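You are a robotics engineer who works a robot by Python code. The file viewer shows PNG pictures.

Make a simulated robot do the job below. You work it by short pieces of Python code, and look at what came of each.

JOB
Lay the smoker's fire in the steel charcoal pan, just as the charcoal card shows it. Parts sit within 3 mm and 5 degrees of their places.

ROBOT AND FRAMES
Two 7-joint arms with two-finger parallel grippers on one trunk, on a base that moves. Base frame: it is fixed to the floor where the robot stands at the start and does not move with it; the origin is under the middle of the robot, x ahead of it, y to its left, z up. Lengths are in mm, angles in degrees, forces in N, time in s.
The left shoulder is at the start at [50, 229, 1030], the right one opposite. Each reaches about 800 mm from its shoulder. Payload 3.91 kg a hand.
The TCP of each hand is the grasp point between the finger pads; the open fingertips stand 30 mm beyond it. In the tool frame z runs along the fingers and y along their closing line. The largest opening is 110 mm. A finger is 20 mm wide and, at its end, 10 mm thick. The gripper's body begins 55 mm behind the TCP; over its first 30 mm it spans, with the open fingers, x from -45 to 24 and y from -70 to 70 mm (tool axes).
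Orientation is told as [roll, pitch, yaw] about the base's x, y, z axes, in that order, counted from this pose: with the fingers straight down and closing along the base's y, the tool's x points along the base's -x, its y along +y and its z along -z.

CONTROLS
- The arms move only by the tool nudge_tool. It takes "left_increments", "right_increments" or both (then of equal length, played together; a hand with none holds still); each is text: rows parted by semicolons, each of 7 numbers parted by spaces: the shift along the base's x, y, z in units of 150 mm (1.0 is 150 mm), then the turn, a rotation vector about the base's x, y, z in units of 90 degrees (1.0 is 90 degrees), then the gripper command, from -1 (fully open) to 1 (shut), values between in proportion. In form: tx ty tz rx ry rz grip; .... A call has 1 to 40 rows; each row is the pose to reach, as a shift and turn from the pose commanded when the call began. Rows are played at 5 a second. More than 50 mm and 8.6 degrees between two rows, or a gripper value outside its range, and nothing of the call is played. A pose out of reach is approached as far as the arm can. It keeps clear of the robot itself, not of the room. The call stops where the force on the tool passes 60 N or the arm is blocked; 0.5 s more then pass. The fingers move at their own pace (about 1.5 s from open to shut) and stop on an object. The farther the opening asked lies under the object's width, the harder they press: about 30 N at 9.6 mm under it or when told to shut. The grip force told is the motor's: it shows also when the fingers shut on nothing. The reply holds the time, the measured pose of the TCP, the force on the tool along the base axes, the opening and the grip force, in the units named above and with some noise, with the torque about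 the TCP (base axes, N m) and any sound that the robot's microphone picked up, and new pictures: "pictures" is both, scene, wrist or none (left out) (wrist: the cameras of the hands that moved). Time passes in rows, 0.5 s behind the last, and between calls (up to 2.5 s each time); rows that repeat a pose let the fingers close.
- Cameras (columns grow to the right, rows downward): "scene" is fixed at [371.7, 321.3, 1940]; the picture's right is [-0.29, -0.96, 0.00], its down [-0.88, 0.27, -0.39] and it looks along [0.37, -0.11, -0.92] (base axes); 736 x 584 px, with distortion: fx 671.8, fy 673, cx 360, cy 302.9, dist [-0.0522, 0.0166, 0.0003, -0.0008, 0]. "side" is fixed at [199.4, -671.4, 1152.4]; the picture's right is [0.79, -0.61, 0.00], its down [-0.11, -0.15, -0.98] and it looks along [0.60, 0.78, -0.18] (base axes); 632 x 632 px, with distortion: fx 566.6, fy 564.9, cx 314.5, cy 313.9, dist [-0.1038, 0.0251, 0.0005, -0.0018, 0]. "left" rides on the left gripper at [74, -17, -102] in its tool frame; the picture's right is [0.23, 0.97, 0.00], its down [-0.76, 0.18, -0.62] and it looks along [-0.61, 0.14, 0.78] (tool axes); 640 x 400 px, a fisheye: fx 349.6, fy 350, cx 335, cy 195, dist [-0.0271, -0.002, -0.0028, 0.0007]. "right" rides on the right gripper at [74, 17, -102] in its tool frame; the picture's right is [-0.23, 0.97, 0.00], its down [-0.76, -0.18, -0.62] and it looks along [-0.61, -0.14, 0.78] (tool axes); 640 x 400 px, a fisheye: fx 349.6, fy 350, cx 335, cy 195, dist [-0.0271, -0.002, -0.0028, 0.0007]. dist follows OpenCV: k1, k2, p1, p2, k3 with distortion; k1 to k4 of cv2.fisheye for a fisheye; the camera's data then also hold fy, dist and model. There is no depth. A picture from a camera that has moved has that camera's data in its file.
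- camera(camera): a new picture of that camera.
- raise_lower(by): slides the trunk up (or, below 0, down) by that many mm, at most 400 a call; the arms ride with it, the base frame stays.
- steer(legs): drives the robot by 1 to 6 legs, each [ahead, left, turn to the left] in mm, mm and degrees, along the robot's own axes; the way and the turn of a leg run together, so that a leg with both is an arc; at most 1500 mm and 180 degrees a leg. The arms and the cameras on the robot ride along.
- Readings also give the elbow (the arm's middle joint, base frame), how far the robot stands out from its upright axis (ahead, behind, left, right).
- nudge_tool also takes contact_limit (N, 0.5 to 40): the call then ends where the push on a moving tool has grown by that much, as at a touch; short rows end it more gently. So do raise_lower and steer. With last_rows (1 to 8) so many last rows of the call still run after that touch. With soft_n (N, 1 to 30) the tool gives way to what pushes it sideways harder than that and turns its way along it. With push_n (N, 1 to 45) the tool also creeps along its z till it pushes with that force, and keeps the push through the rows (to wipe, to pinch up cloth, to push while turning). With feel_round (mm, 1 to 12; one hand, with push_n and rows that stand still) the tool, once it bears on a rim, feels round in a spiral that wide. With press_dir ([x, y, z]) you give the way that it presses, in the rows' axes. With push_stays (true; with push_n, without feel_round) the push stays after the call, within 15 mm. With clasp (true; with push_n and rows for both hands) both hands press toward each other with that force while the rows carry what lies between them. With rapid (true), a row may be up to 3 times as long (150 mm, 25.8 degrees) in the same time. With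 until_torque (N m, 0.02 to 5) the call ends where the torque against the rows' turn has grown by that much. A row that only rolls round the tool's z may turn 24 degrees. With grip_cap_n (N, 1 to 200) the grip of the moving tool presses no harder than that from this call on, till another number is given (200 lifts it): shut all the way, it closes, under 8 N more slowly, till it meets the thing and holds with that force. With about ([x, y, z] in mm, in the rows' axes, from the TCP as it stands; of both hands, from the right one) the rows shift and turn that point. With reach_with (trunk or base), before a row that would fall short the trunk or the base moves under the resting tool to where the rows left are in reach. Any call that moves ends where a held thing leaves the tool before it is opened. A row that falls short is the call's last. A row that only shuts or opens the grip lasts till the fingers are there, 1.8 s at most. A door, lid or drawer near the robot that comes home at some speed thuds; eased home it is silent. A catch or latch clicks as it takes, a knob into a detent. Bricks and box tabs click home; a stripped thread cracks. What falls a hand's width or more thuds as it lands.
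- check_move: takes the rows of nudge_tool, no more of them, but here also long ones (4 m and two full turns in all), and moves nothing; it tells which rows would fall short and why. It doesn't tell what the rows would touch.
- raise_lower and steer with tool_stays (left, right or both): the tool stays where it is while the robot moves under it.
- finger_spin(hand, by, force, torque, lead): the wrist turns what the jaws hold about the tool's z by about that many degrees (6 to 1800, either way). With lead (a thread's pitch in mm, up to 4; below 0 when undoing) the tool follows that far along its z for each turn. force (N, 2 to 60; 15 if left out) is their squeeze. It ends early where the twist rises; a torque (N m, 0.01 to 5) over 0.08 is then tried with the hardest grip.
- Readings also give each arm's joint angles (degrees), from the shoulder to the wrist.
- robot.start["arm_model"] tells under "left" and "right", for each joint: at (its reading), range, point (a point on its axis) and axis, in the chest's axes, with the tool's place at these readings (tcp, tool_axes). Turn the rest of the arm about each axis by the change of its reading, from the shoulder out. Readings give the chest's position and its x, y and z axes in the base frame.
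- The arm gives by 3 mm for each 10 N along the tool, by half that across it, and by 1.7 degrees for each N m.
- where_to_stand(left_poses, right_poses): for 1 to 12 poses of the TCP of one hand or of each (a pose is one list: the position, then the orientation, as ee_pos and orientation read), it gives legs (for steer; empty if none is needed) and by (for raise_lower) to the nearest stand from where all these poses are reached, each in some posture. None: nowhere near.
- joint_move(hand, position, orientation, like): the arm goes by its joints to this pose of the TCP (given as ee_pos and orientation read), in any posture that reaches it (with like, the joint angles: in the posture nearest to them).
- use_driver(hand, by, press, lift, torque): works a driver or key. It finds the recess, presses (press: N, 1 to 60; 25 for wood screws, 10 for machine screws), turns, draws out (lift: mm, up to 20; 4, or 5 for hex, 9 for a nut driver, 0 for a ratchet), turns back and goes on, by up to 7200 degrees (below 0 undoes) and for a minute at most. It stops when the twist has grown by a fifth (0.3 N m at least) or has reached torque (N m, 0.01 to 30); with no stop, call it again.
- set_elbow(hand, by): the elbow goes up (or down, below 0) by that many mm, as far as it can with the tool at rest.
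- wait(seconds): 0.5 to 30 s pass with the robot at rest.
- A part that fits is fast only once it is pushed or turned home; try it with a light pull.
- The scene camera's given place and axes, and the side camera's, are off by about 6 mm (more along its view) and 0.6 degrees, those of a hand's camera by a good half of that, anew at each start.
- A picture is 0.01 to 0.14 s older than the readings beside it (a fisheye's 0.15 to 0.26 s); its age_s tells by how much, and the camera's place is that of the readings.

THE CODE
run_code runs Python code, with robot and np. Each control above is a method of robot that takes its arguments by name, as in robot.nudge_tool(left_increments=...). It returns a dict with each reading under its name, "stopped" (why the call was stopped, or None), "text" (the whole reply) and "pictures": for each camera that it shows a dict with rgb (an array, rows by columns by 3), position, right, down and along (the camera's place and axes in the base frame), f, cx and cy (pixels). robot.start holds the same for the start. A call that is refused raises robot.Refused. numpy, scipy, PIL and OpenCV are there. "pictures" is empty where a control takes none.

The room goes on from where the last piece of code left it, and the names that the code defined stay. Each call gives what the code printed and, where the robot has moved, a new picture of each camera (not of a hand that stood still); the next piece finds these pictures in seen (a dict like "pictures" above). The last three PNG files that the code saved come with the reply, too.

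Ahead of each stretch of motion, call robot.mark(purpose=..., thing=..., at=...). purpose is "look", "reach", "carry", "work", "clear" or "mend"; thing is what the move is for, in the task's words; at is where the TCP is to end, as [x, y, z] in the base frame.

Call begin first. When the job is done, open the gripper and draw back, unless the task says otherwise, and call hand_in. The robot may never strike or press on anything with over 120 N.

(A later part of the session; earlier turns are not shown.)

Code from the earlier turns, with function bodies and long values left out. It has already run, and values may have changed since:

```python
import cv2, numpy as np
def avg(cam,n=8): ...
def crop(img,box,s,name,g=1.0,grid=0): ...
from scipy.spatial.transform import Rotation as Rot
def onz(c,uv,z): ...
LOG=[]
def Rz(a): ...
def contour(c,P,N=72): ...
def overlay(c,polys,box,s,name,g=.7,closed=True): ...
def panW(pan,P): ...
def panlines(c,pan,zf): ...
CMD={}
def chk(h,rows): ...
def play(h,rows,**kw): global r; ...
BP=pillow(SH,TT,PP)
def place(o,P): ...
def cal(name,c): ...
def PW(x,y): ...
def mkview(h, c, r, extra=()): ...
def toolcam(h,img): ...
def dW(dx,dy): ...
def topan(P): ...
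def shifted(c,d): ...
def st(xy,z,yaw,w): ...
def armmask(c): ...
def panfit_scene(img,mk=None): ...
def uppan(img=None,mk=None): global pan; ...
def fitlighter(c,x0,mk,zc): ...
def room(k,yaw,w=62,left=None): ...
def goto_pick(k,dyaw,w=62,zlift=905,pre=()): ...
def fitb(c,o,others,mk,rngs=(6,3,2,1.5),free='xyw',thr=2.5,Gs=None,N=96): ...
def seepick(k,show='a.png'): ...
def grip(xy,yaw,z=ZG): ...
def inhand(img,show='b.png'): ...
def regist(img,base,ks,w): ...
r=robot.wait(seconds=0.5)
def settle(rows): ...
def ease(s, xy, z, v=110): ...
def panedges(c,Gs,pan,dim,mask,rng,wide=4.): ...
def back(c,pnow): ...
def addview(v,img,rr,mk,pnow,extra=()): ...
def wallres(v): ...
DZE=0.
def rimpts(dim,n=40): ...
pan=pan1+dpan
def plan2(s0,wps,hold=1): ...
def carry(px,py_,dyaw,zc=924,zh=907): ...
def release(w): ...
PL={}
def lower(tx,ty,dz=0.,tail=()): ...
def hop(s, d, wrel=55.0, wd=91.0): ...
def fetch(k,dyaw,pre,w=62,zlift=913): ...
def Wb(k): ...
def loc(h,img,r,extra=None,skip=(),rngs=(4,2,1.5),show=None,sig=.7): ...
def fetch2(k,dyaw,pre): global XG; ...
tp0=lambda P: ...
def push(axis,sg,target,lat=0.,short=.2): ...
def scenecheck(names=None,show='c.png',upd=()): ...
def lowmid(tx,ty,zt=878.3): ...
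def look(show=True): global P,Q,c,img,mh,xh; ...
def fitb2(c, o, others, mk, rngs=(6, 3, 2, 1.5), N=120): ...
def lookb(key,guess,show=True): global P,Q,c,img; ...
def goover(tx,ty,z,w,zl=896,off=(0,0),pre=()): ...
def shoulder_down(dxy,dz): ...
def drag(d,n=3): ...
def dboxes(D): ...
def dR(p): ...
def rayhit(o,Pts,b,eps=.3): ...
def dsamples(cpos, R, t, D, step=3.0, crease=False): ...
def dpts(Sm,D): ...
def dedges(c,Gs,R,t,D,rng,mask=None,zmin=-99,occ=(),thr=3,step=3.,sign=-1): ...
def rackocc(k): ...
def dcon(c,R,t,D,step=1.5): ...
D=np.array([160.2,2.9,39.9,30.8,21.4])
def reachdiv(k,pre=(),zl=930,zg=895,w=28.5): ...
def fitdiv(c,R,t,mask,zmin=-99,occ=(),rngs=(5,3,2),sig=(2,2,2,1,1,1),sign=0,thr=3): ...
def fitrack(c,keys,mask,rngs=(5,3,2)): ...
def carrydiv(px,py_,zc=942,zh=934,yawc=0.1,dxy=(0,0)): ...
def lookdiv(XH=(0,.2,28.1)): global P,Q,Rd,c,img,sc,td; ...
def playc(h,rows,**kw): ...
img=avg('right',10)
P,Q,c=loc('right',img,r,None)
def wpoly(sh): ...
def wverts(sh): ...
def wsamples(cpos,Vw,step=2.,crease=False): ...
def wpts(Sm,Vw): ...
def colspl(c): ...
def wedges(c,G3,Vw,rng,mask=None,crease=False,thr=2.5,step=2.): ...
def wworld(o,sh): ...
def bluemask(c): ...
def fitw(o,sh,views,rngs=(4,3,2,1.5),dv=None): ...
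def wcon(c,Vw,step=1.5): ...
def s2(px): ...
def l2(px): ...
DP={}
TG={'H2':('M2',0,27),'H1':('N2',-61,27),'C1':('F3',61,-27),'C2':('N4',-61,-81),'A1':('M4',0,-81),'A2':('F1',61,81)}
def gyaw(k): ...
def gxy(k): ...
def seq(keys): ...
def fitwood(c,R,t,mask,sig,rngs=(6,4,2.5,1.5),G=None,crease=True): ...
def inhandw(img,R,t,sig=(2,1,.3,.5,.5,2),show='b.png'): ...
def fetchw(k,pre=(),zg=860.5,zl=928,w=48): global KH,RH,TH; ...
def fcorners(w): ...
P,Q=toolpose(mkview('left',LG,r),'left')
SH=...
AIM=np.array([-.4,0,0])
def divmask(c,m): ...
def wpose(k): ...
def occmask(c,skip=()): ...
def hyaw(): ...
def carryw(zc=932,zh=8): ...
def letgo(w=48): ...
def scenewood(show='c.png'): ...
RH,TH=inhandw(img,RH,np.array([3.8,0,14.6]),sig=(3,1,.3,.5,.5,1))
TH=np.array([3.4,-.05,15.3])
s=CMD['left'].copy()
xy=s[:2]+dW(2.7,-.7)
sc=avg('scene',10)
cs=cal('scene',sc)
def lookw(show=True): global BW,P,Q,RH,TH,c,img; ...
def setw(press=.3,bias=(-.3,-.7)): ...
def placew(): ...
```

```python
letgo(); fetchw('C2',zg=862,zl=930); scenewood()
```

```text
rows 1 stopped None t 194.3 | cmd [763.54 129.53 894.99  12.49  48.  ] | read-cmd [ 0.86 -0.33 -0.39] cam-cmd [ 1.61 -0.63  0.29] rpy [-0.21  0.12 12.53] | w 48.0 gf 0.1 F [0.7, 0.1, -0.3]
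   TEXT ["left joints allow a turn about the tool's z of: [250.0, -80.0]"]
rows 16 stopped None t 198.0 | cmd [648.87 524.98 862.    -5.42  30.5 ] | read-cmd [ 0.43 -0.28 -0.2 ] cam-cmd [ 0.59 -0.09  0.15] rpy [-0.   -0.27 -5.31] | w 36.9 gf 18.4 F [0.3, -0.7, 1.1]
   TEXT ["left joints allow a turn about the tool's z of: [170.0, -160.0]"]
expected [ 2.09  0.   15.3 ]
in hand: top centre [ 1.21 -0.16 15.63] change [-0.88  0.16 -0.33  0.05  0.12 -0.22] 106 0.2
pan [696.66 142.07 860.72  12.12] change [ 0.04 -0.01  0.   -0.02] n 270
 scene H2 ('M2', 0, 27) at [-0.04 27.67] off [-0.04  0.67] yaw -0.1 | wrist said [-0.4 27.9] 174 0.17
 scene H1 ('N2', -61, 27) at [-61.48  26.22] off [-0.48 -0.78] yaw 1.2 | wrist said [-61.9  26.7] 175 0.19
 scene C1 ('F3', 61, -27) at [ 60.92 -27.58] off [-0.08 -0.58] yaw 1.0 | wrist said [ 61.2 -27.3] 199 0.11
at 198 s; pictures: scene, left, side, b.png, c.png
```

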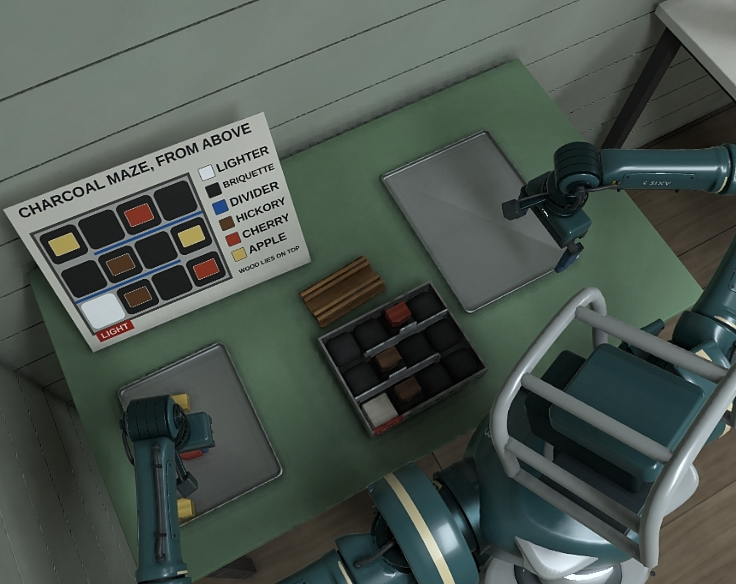

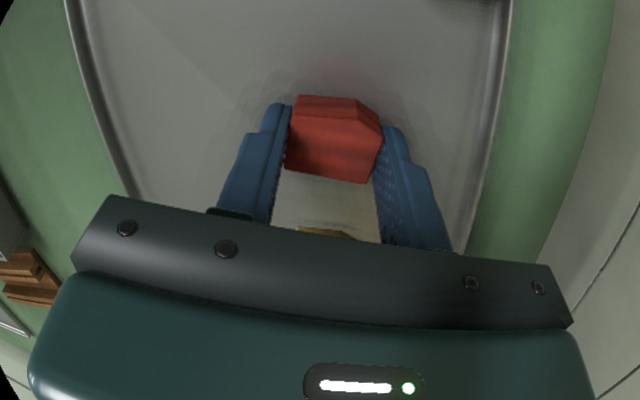

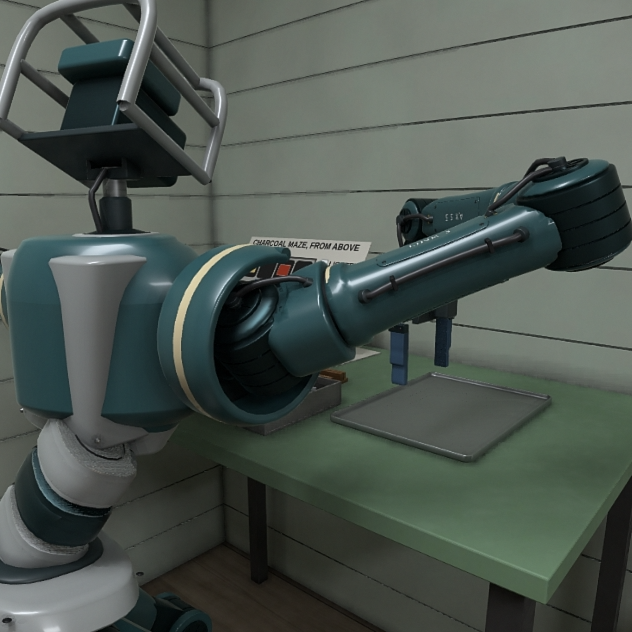

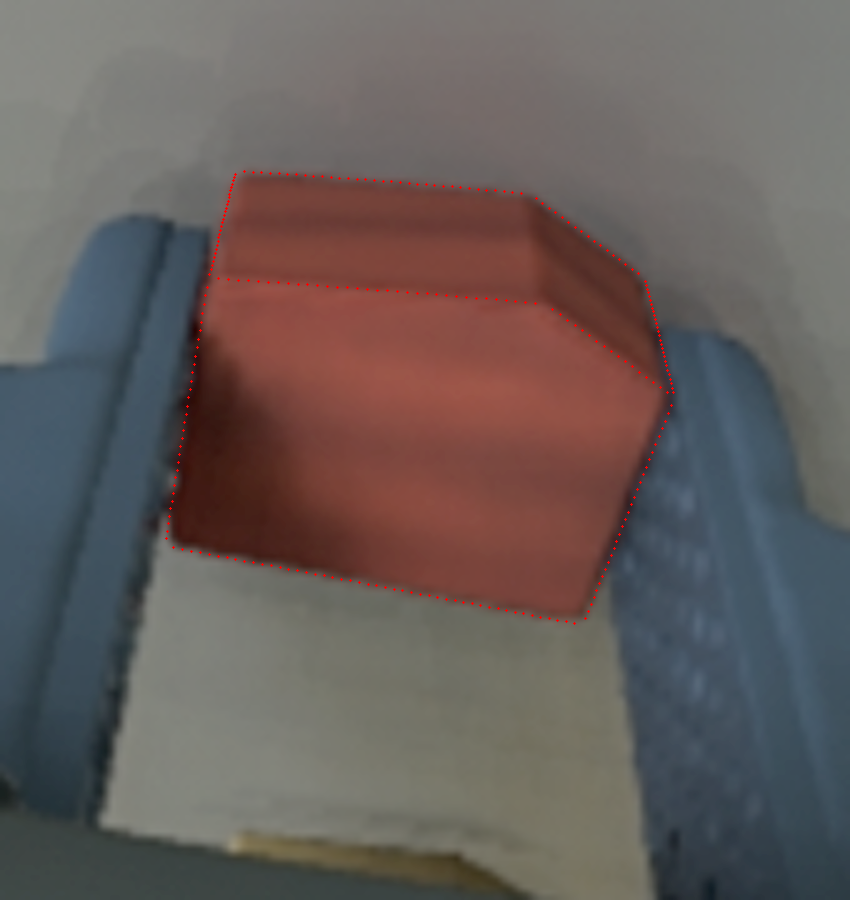

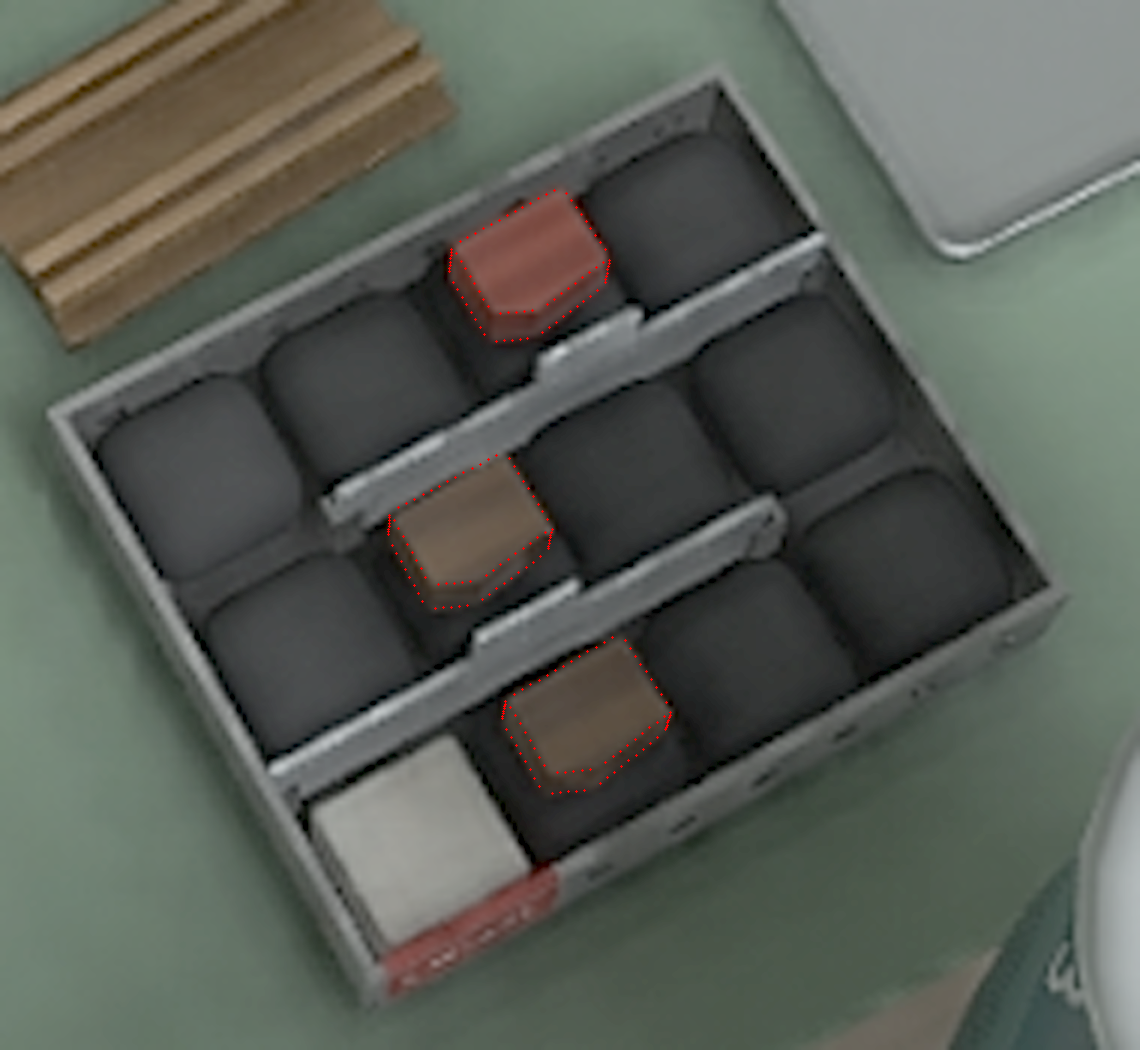

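```python
t=PW(-59.5,-81); s=CMD['left']; msg=chk('left',[st(s,935,s[3],s[4]),st(t,935,pan[3]+.5,s[4]),st(t,894,pan[3]+.5,s[4])]); print(msg)
if 'every row' in msg: placew()
```

```text
every row is in reach
rows 18 stopped None t 201.7 | cmd [654.78  50.39 903.4   12.34  30.5 ] | read-cmd [ 0.82  0.81 -0.9 ] cam-cmd [ 1.18  1.1  -0.41] rpy [-0.11  0.14 12.39] | w 36.9 gf 18.4 F [0.1, -0.9, -0.5]
   TEXT ["left joints allow a turn about the tool's z of: [280.0, -60.0]"]
in hand: top centre [ 0.98 -0.19 15.63] change [-0.22  0.03  0.   -0.   -0.02  0.35] 89 0.27
loc: rim 83 {'N4': 6, 'M1': 7} shift [-0.67 -1.    1.45] in pan [-59.88 -80.95  43.47] yaw-pan 0.22
chunk bottom centre in pan [-60.75 -81.24   5.58] rpy [   0.21   -0.05 -180.  ]
rows 5 stopped None t 202.8 | cmd [654.11  49.72 894.32  12.34  30.5 ] | read-cmd [-0.31  0.78 -0.32] cam-cmd [0.52 0.29 0.9 ] rpy [-0.26  0.16 12.29] | w 36.9 gf 18.1 F [0.8, 0.5, 2.5]
   TEXT ["left joints allow a turn about the tool's z of: [280.0, -60.0]"]
in hand: top centre [ 0.99 -0.19 15.63] change [-0.22  0.03  0.   -0.    0.    0.3 ] 93 0.21
loc: rim 73 {'N4': 5} shift [ 0.57 -0.28  0.03] in pan [-60.28 -81.25  33.92] yaw-pan 0.18
chunk bottom centre in pan [-61.12 -81.58  -3.98] rpy [  0.28  -0.01 179.95]
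at 203 s; pictures: scene, left, side, a.png
```

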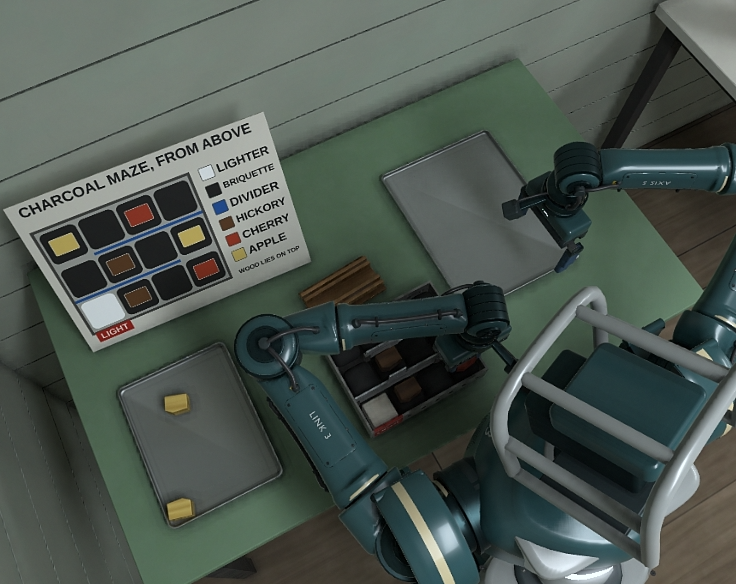

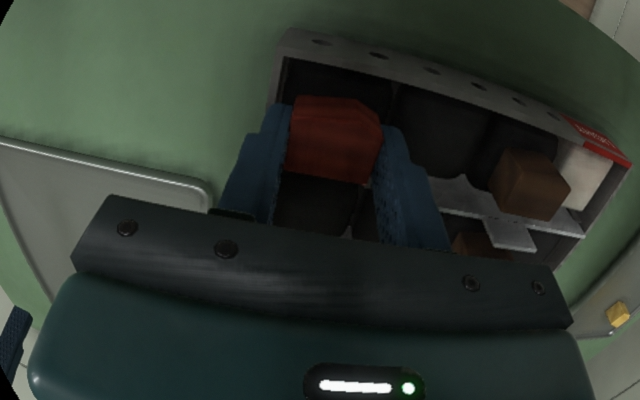

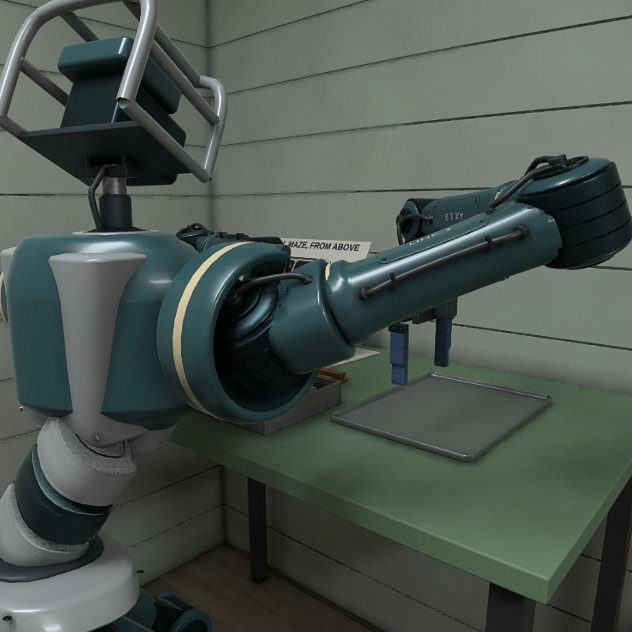

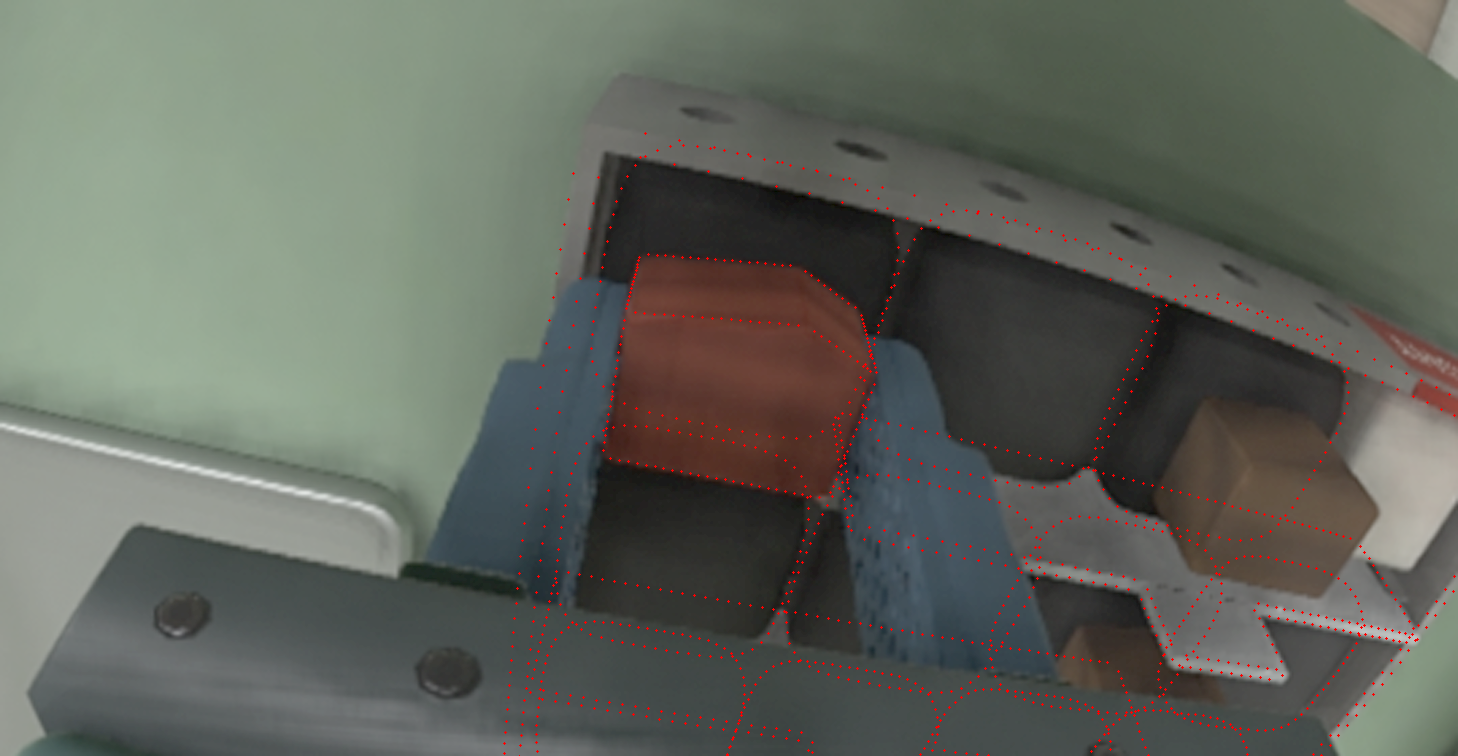

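```python
print(DZE); letgo(); fetchw('A1',zg=862,zl=930); scenewood()
```

```text
0.0
rows 1 stopped None t 203.4 | cmd [654.11  49.72 894.32  12.34  48.  ] | read-cmd [ 0.99  1.08 -1.62] cam-cmd [1.85 1.06 0.01] rpy [-0.18  0.1  12.38] | w 47.9 gf 0.1 F [1.1, 0.0, 0.0]
   TEXT ["left joints allow a turn about the tool's z of: [280.0, -60.0]"]
rows 18 stopped None t 207.5 | cmd [729.66 529.57 862.    -7.71  30.5 ] | read-cmd [-0.36 -0.17 -0.7 ] cam-cmd [ 0.09 -1.   -0.04] rpy [-0.32  0.11 -7.47] | w 37.3 gf 18.8 F [0.4, 0.0, 0.7]
   TEXT ["left joints allow a turn about the tool's z of: [170.0, -170.0]"]
expected [ 1.41  0.   14.96]
in hand: top centre [ 0.7   1.13 15.43] change [-0.72 -1.13 -0.46 -0.01  0.27  0.21] 130 0.2
pan [696.63 142.06 860.72  12.14] change [-0.03 -0.01  0.    0.02] n 269
 scene H2 ('M2', 0, 27) at [-0.03 27.69] off [-0.03  0.69] yaw -0.3 | wrist said [-0.4 27.9] 177 0.14
 scene H1 ('N2', -61, 27) at [-61.43  26.26] off [-0.43 -0.74] yaw 1.4 | wrist said [-61.9  26.7] 183 0.17
 scene C1 ('F3', 61, -27) at [ 60.93 -27.57] off [-0.07 -0.57] yaw 0.8 | wrist said [ 61.2 -27.3] 199 0.1
 scene C2 ('N4', -61, -81) at [-61.69 -81.72] off [-0.69 -0.72] yaw 0.3 | wrist said [-61.5 -81.5] 167 0.13
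at 208 s; pictures: scene, left, side, b.png, c.png
```

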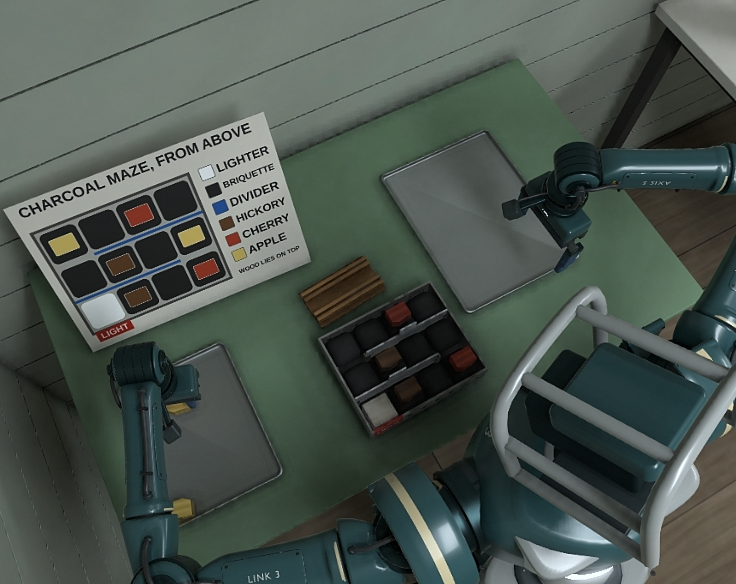

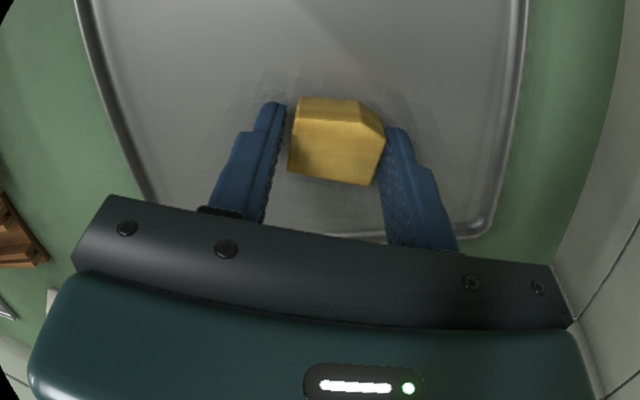

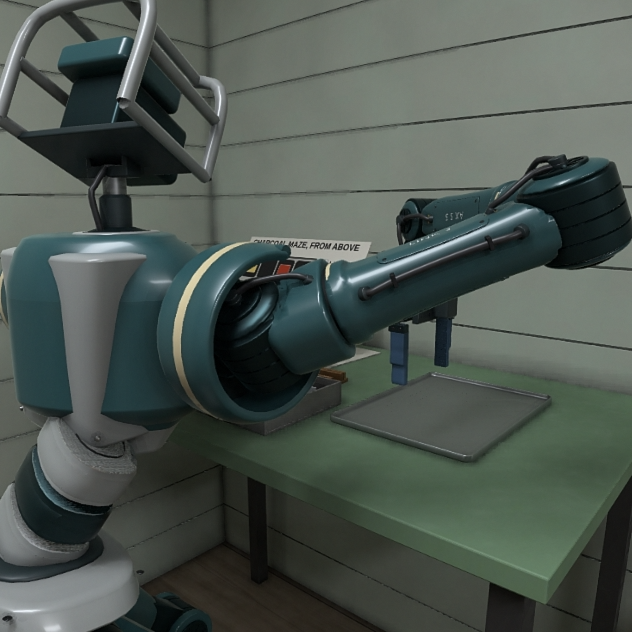

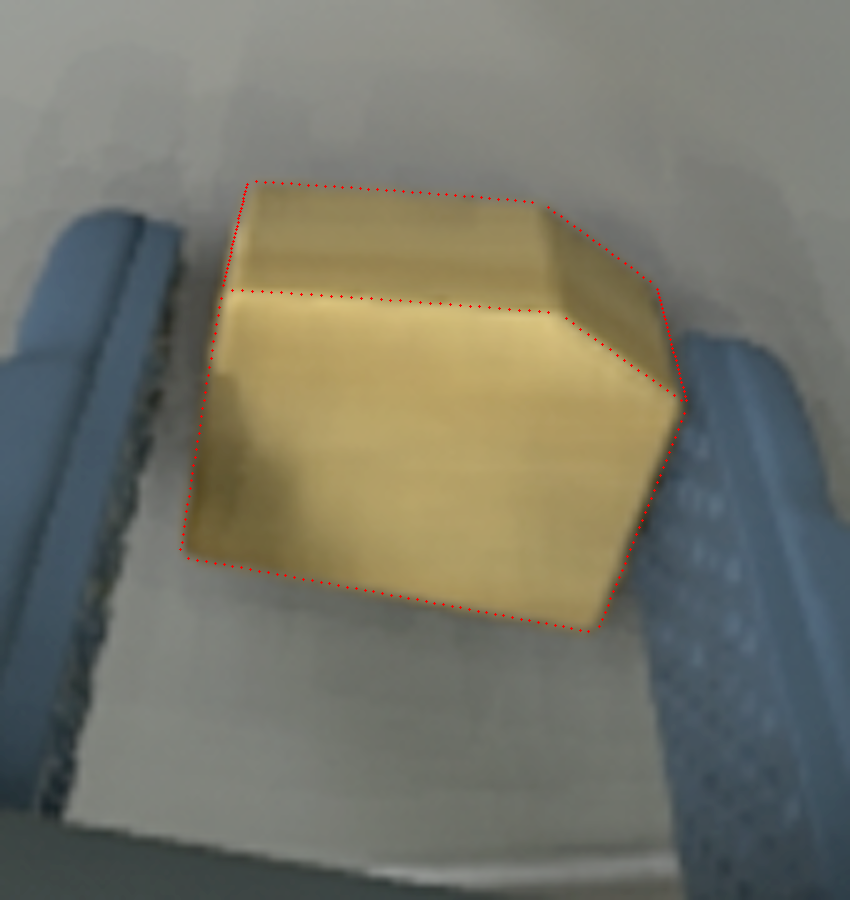

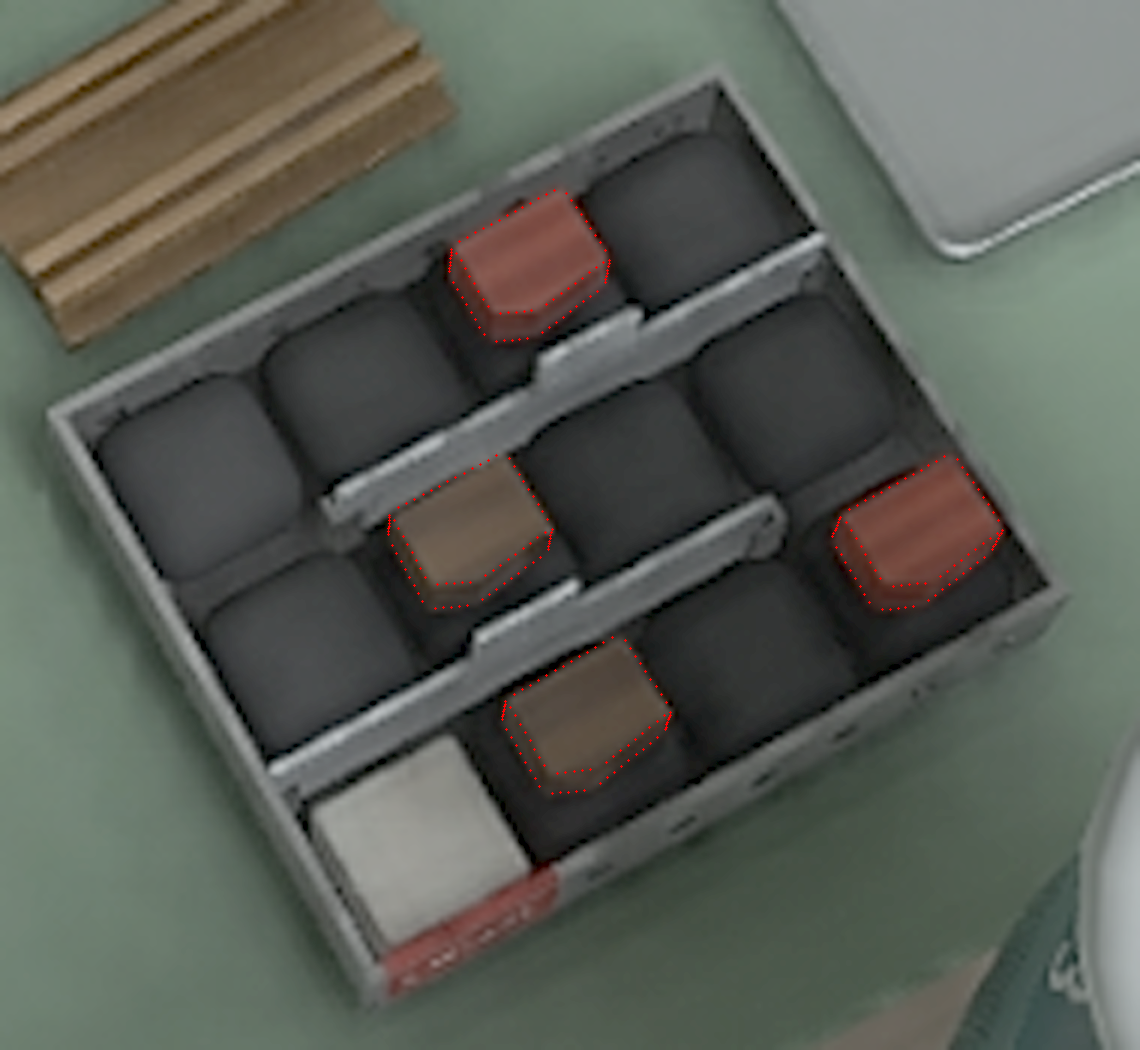

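```python
TH[1]=-.15
carryw(); img=avg('left',4); T0=TH.copy(); RH,TH=inhandw(img,RH,TH,sig=(3,.5,.02,.1,.1,1),show=None); lookw()
if abs(TH[0]-T0[0])<.8 and abs(BW[0]-TG[KH][1])<3.5 and abs(BW[1]-TG[KH][2])<3.5 and abs(BW[3])<2 and 1<BW[2]<9:
    setw(press=.2,bias=(0,-.4)); lookw()
```

```text
rows 17 stopped None t 211.0 | cmd [713.92  63.08 903.19  11.92  30.5 ] | read-cmd [ 0.38 -1.88 -0.69] cam-cmd [ 0.87 -1.45 -0.35] rpy [-0.43 -0.13 11.97] | w 37.1 gf 18.2 F [0.5, 0.2, 0.5]
   TEXT ["left joints allow a turn about the tool's z of: [270.0, -70.0]"]
in hand: top centre [ 0.05 -0.   15.42] change [-0.64 -0.14  0.    0.01  0.01  1.1 ] 98 0.28
in hand: top centre [ 0.06  0.01 15.42] change [ 0.01 -0.01  0.    0.    0.01  0.02] 98 0.25
loc: rim 71 {'F1': 11, 'M4': 17, 'M1': 12} shift [0.38 0.11 2.25] in pan [  0.95 -82.58  44.2 ] yaw-pan -0.15
chunk bottom centre in pan [  1.45 -82.88   6.52] rpy [   0.47    0.33 -178.83]
rows 5 stopped None t 212.1 | cmd [712.09  64.21 893.27  11.92  30.5 ] | read-cmd [ 0.21 -2.11  1.93] cam-cmd [ 1.97 -0.21  0.5 ] rpy [-0.31 -0.05 12.03] | w 37.1 gf 17.2 F [1.2, 0.0, 2.0]
   TEXT ["left joints allow a turn about the tool's z of: [270.0, -70.0]"]
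in hand: top centre [ 0.09 -0.08 15.42] change [ 0.04  0.07  0.   -0.    0.01 -0.07] 102 0.2
loc: rim 66 {'N3': 6, 'F1': 6, 'M4': 15, 'M1': 13} shift [ 0.28  0.09 -0.21] in pan [ -0.13 -80.7   33.56] yaw-pan -0.12
chunk bottom centre in pan [  0.34 -80.86  -4.13] rpy [   0.26    0.3  -178.8 ]
at 212 s; pictures: scene, left, side, a.png
```

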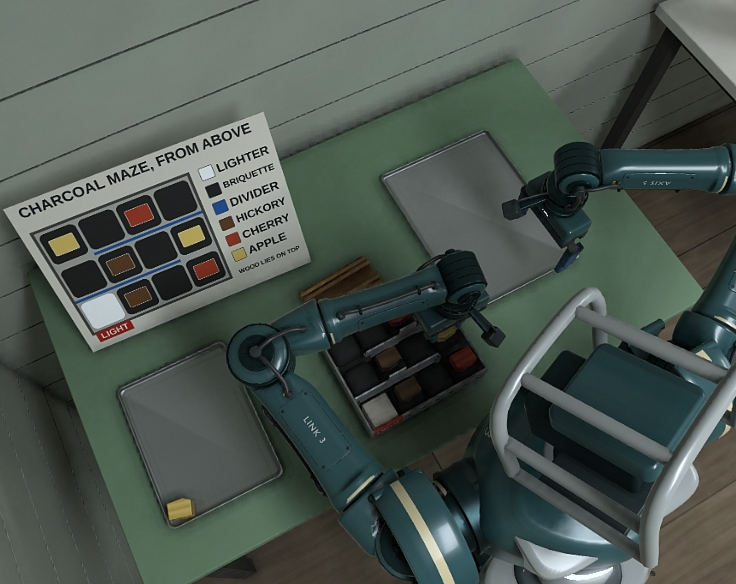

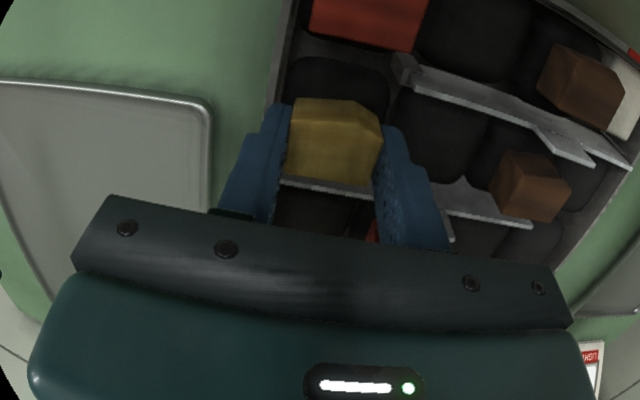

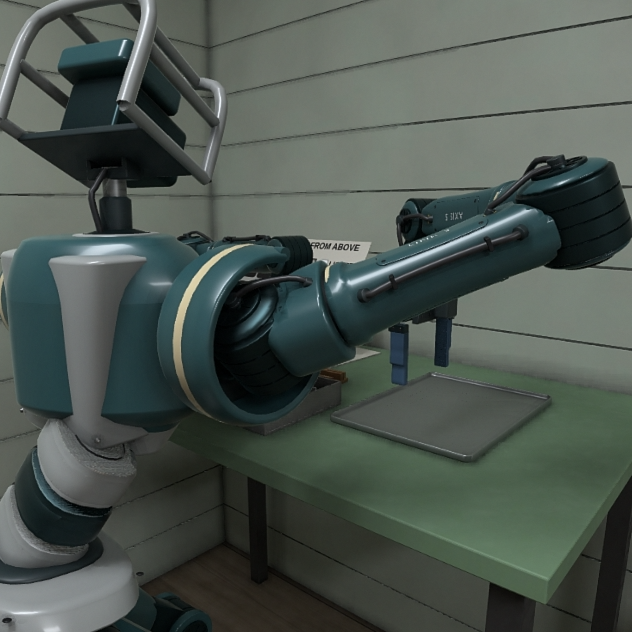

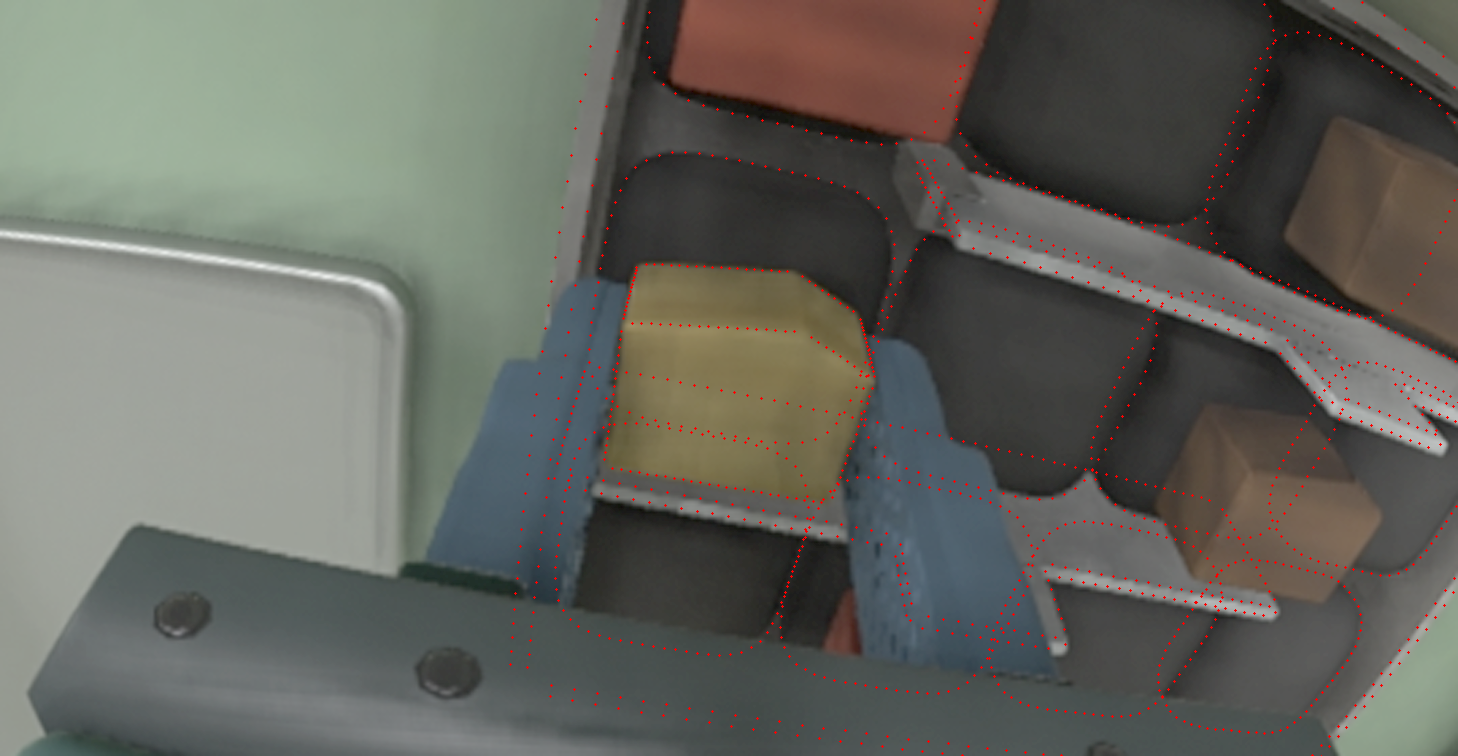

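```python
cs=cal('scene',avg('scene',3)); E_=onz(cs,np.array([[31,283],[128,562.]]),820.5); print('table left edge',E_)
u=(E_[1]-E_[0])[:2]; u/=np.linalg.norm(u); n=np.array([u[1],-u[0]]); n*=np.sign(n[1])
for L_ in LOG[-22:]: 
    if L_['left_ee_pos'][1]>400: print(L_['left_ee_pos'],L_['left_orientation'][2],L_['left_elbow'],'elbow beyond table edge',round((np.array(L_['left_elbow'][:2])-E_[0,:2])@n),L_['left_joint angles'])
s=CMD['left']; g=gxy('A2'); print(chk('left',[st(s,932,s[3],48),st(g,932,gyaw('A2'),48),st(g,864,gyaw('A2'),48)]))
crop(cs['rgb'],(0,190,200,584),2.5,'a.png',g=.5,grid=20)
```

```text
table left edge [[1038.58  749.16  820.5 ]
 [ 506.29  657.7   820.5 ]]
[588.3, 478.5, 929.8] 44.2 [307.8, 537.8, 1031.9] elbow beyond table edge -85 [96.4, 99.8, -76.7, 125.7, 101.0, -106.3, 60.3]
[588.3, 478.6, 929.8] 44.2 [307.8, 537.8, 1031.9] elbow beyond table edge -85 [96.4, 99.8, -76.6, 125.7, 101.0, -106.4, 60.3]
[588.0, 479.2, 859.7] 43.2 [290.7, 535.9, 1032.1] elbow beyond table edge -84 [88.8, 103.0, -84.6, 128.5, 93.0, -93.0, 57.5]
[656.2, 437.6, 860.6] 84.5 [380.6, 551.0, 1031.4] elbow beyond table edge -84 [85.8, 86.8, -82.1, 124.3, 92.1, -92.8, 110.7]
[768.9, 457.3, 863.3] -29.4 [483.1, 544.6, 1021.8] elbow beyond table edge -108 [83.2, 67.1, -77.8, 99.4, 88.4, -96.4, -8.8]
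[649.3, 524.7, 861.8] -5.2 [348.0, 547.7, 1032.7] elbow beyond table edge -82 [79.0, 92.1, -75.4, 111.8, 91.9, -93.0, 3.2]
[729.3, 529.4, 861.3] -7.5 [431.7, 553.1, 1023.9] elbow beyond table edge -90 [80.4, 76.7, -75.3, 96.6, 88.7, -95.6, 0.7]
every row is in reach
at 212 s; pictures: scene, side, a.png
```

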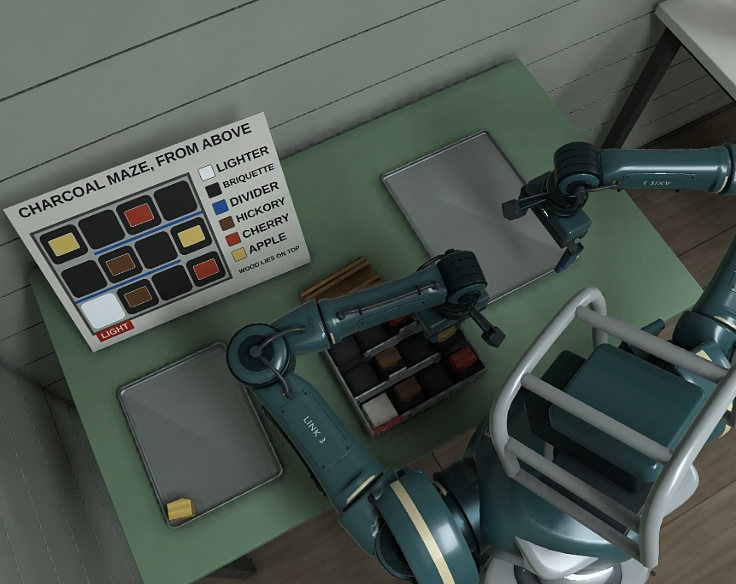

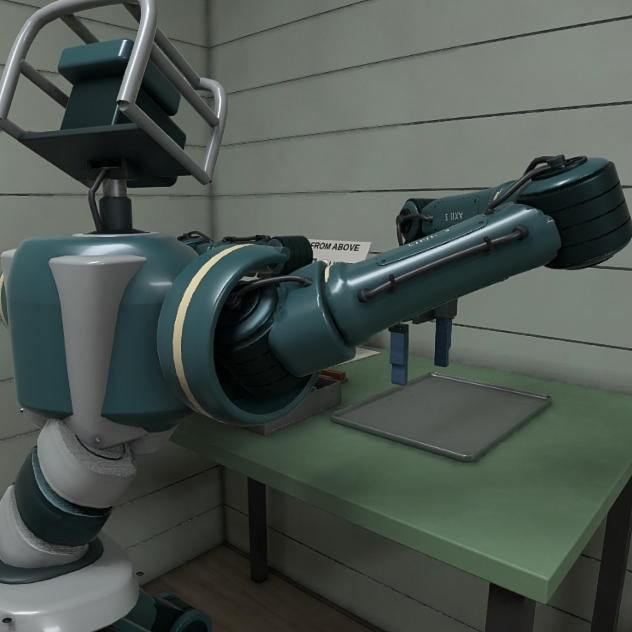

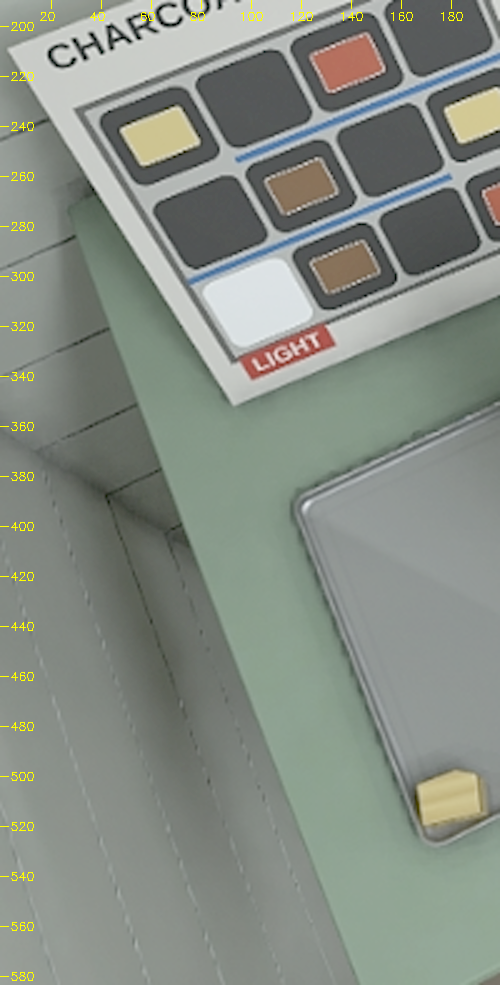

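```python
letgo(); fetchw('A2',zg=864.3,zl=930); scenewood()
```

```text
rows 1 stopped None t 213.0 | cmd [712.09  64.21 893.27  11.92  48.  ] | read-cmd [0.41 0.09 0.23] cam-cmd [ 1.56 -1.38  0.31] rpy [-0.28 -0.05 12.02] | w 48.2 gf 0.1 F [-0.1, 1.1, -0.2]
   TEXT ["left joints allow a turn about the tool's z of: [270.0, -70.0]"]
rows 18 stopped None t 217.7 | cmd [558.12 558.12 864.3   -3.38  30.5 ] | read-cmd [ 0.08 -0.12  0.3 ] cam-cmd [1.69 1.27 0.19] rpy [ 0.11  0.11 -2.92] | w 37.0 gf 18.1 F [0.3, -0.8, -0.1]
   TEXT ["left joints allow a turn about the tool's z of: [160.0, -170.0]"]
expected [-0.68  0.   17.88]
in hand: top centre [-0.53 -0.14 18.7 ] change [-0.15 -0.14 -0.82  0.06 -0.56 -0.99] 121 0.23
pan [696.61 142.07 860.72  12.14] change [-0.02  0.01  0.    0.  ] n 268
 scene H2 ('M2', 0, 27) at [ 0.01 27.68] off [0.01 0.68] yaw -0.3 | wrist said [-0.4 27.9] 177 0.17
 scene H1 ('N2', -61, 27) at [-61.47  26.28] off [-0.47 -0.72] yaw 0.8 | wrist said [-61.9  26.7] 178 0.17
 scene C1 ('F3', 61, -27) at [ 60.94 -27.57] off [-0.06 -0.57] yaw 0.9 | wrist said [ 61.2 -27.3] 199 0.1
 scene C2 ('N4', -61, -81) at [-61.68 -81.76] off [-0.68 -0.76] yaw 0.4 | wrist said [-61.5 -81.5] 169 0.12
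 scene A1 ('M4', 0, -81) at [ -0.72 -80.89] off [-0.72  0.11] yaw 1.7 | wrist said [ -0.2 -80.8] 197 0.18
at 218 s; pictures: scene, left, side, b.png, c.png
```

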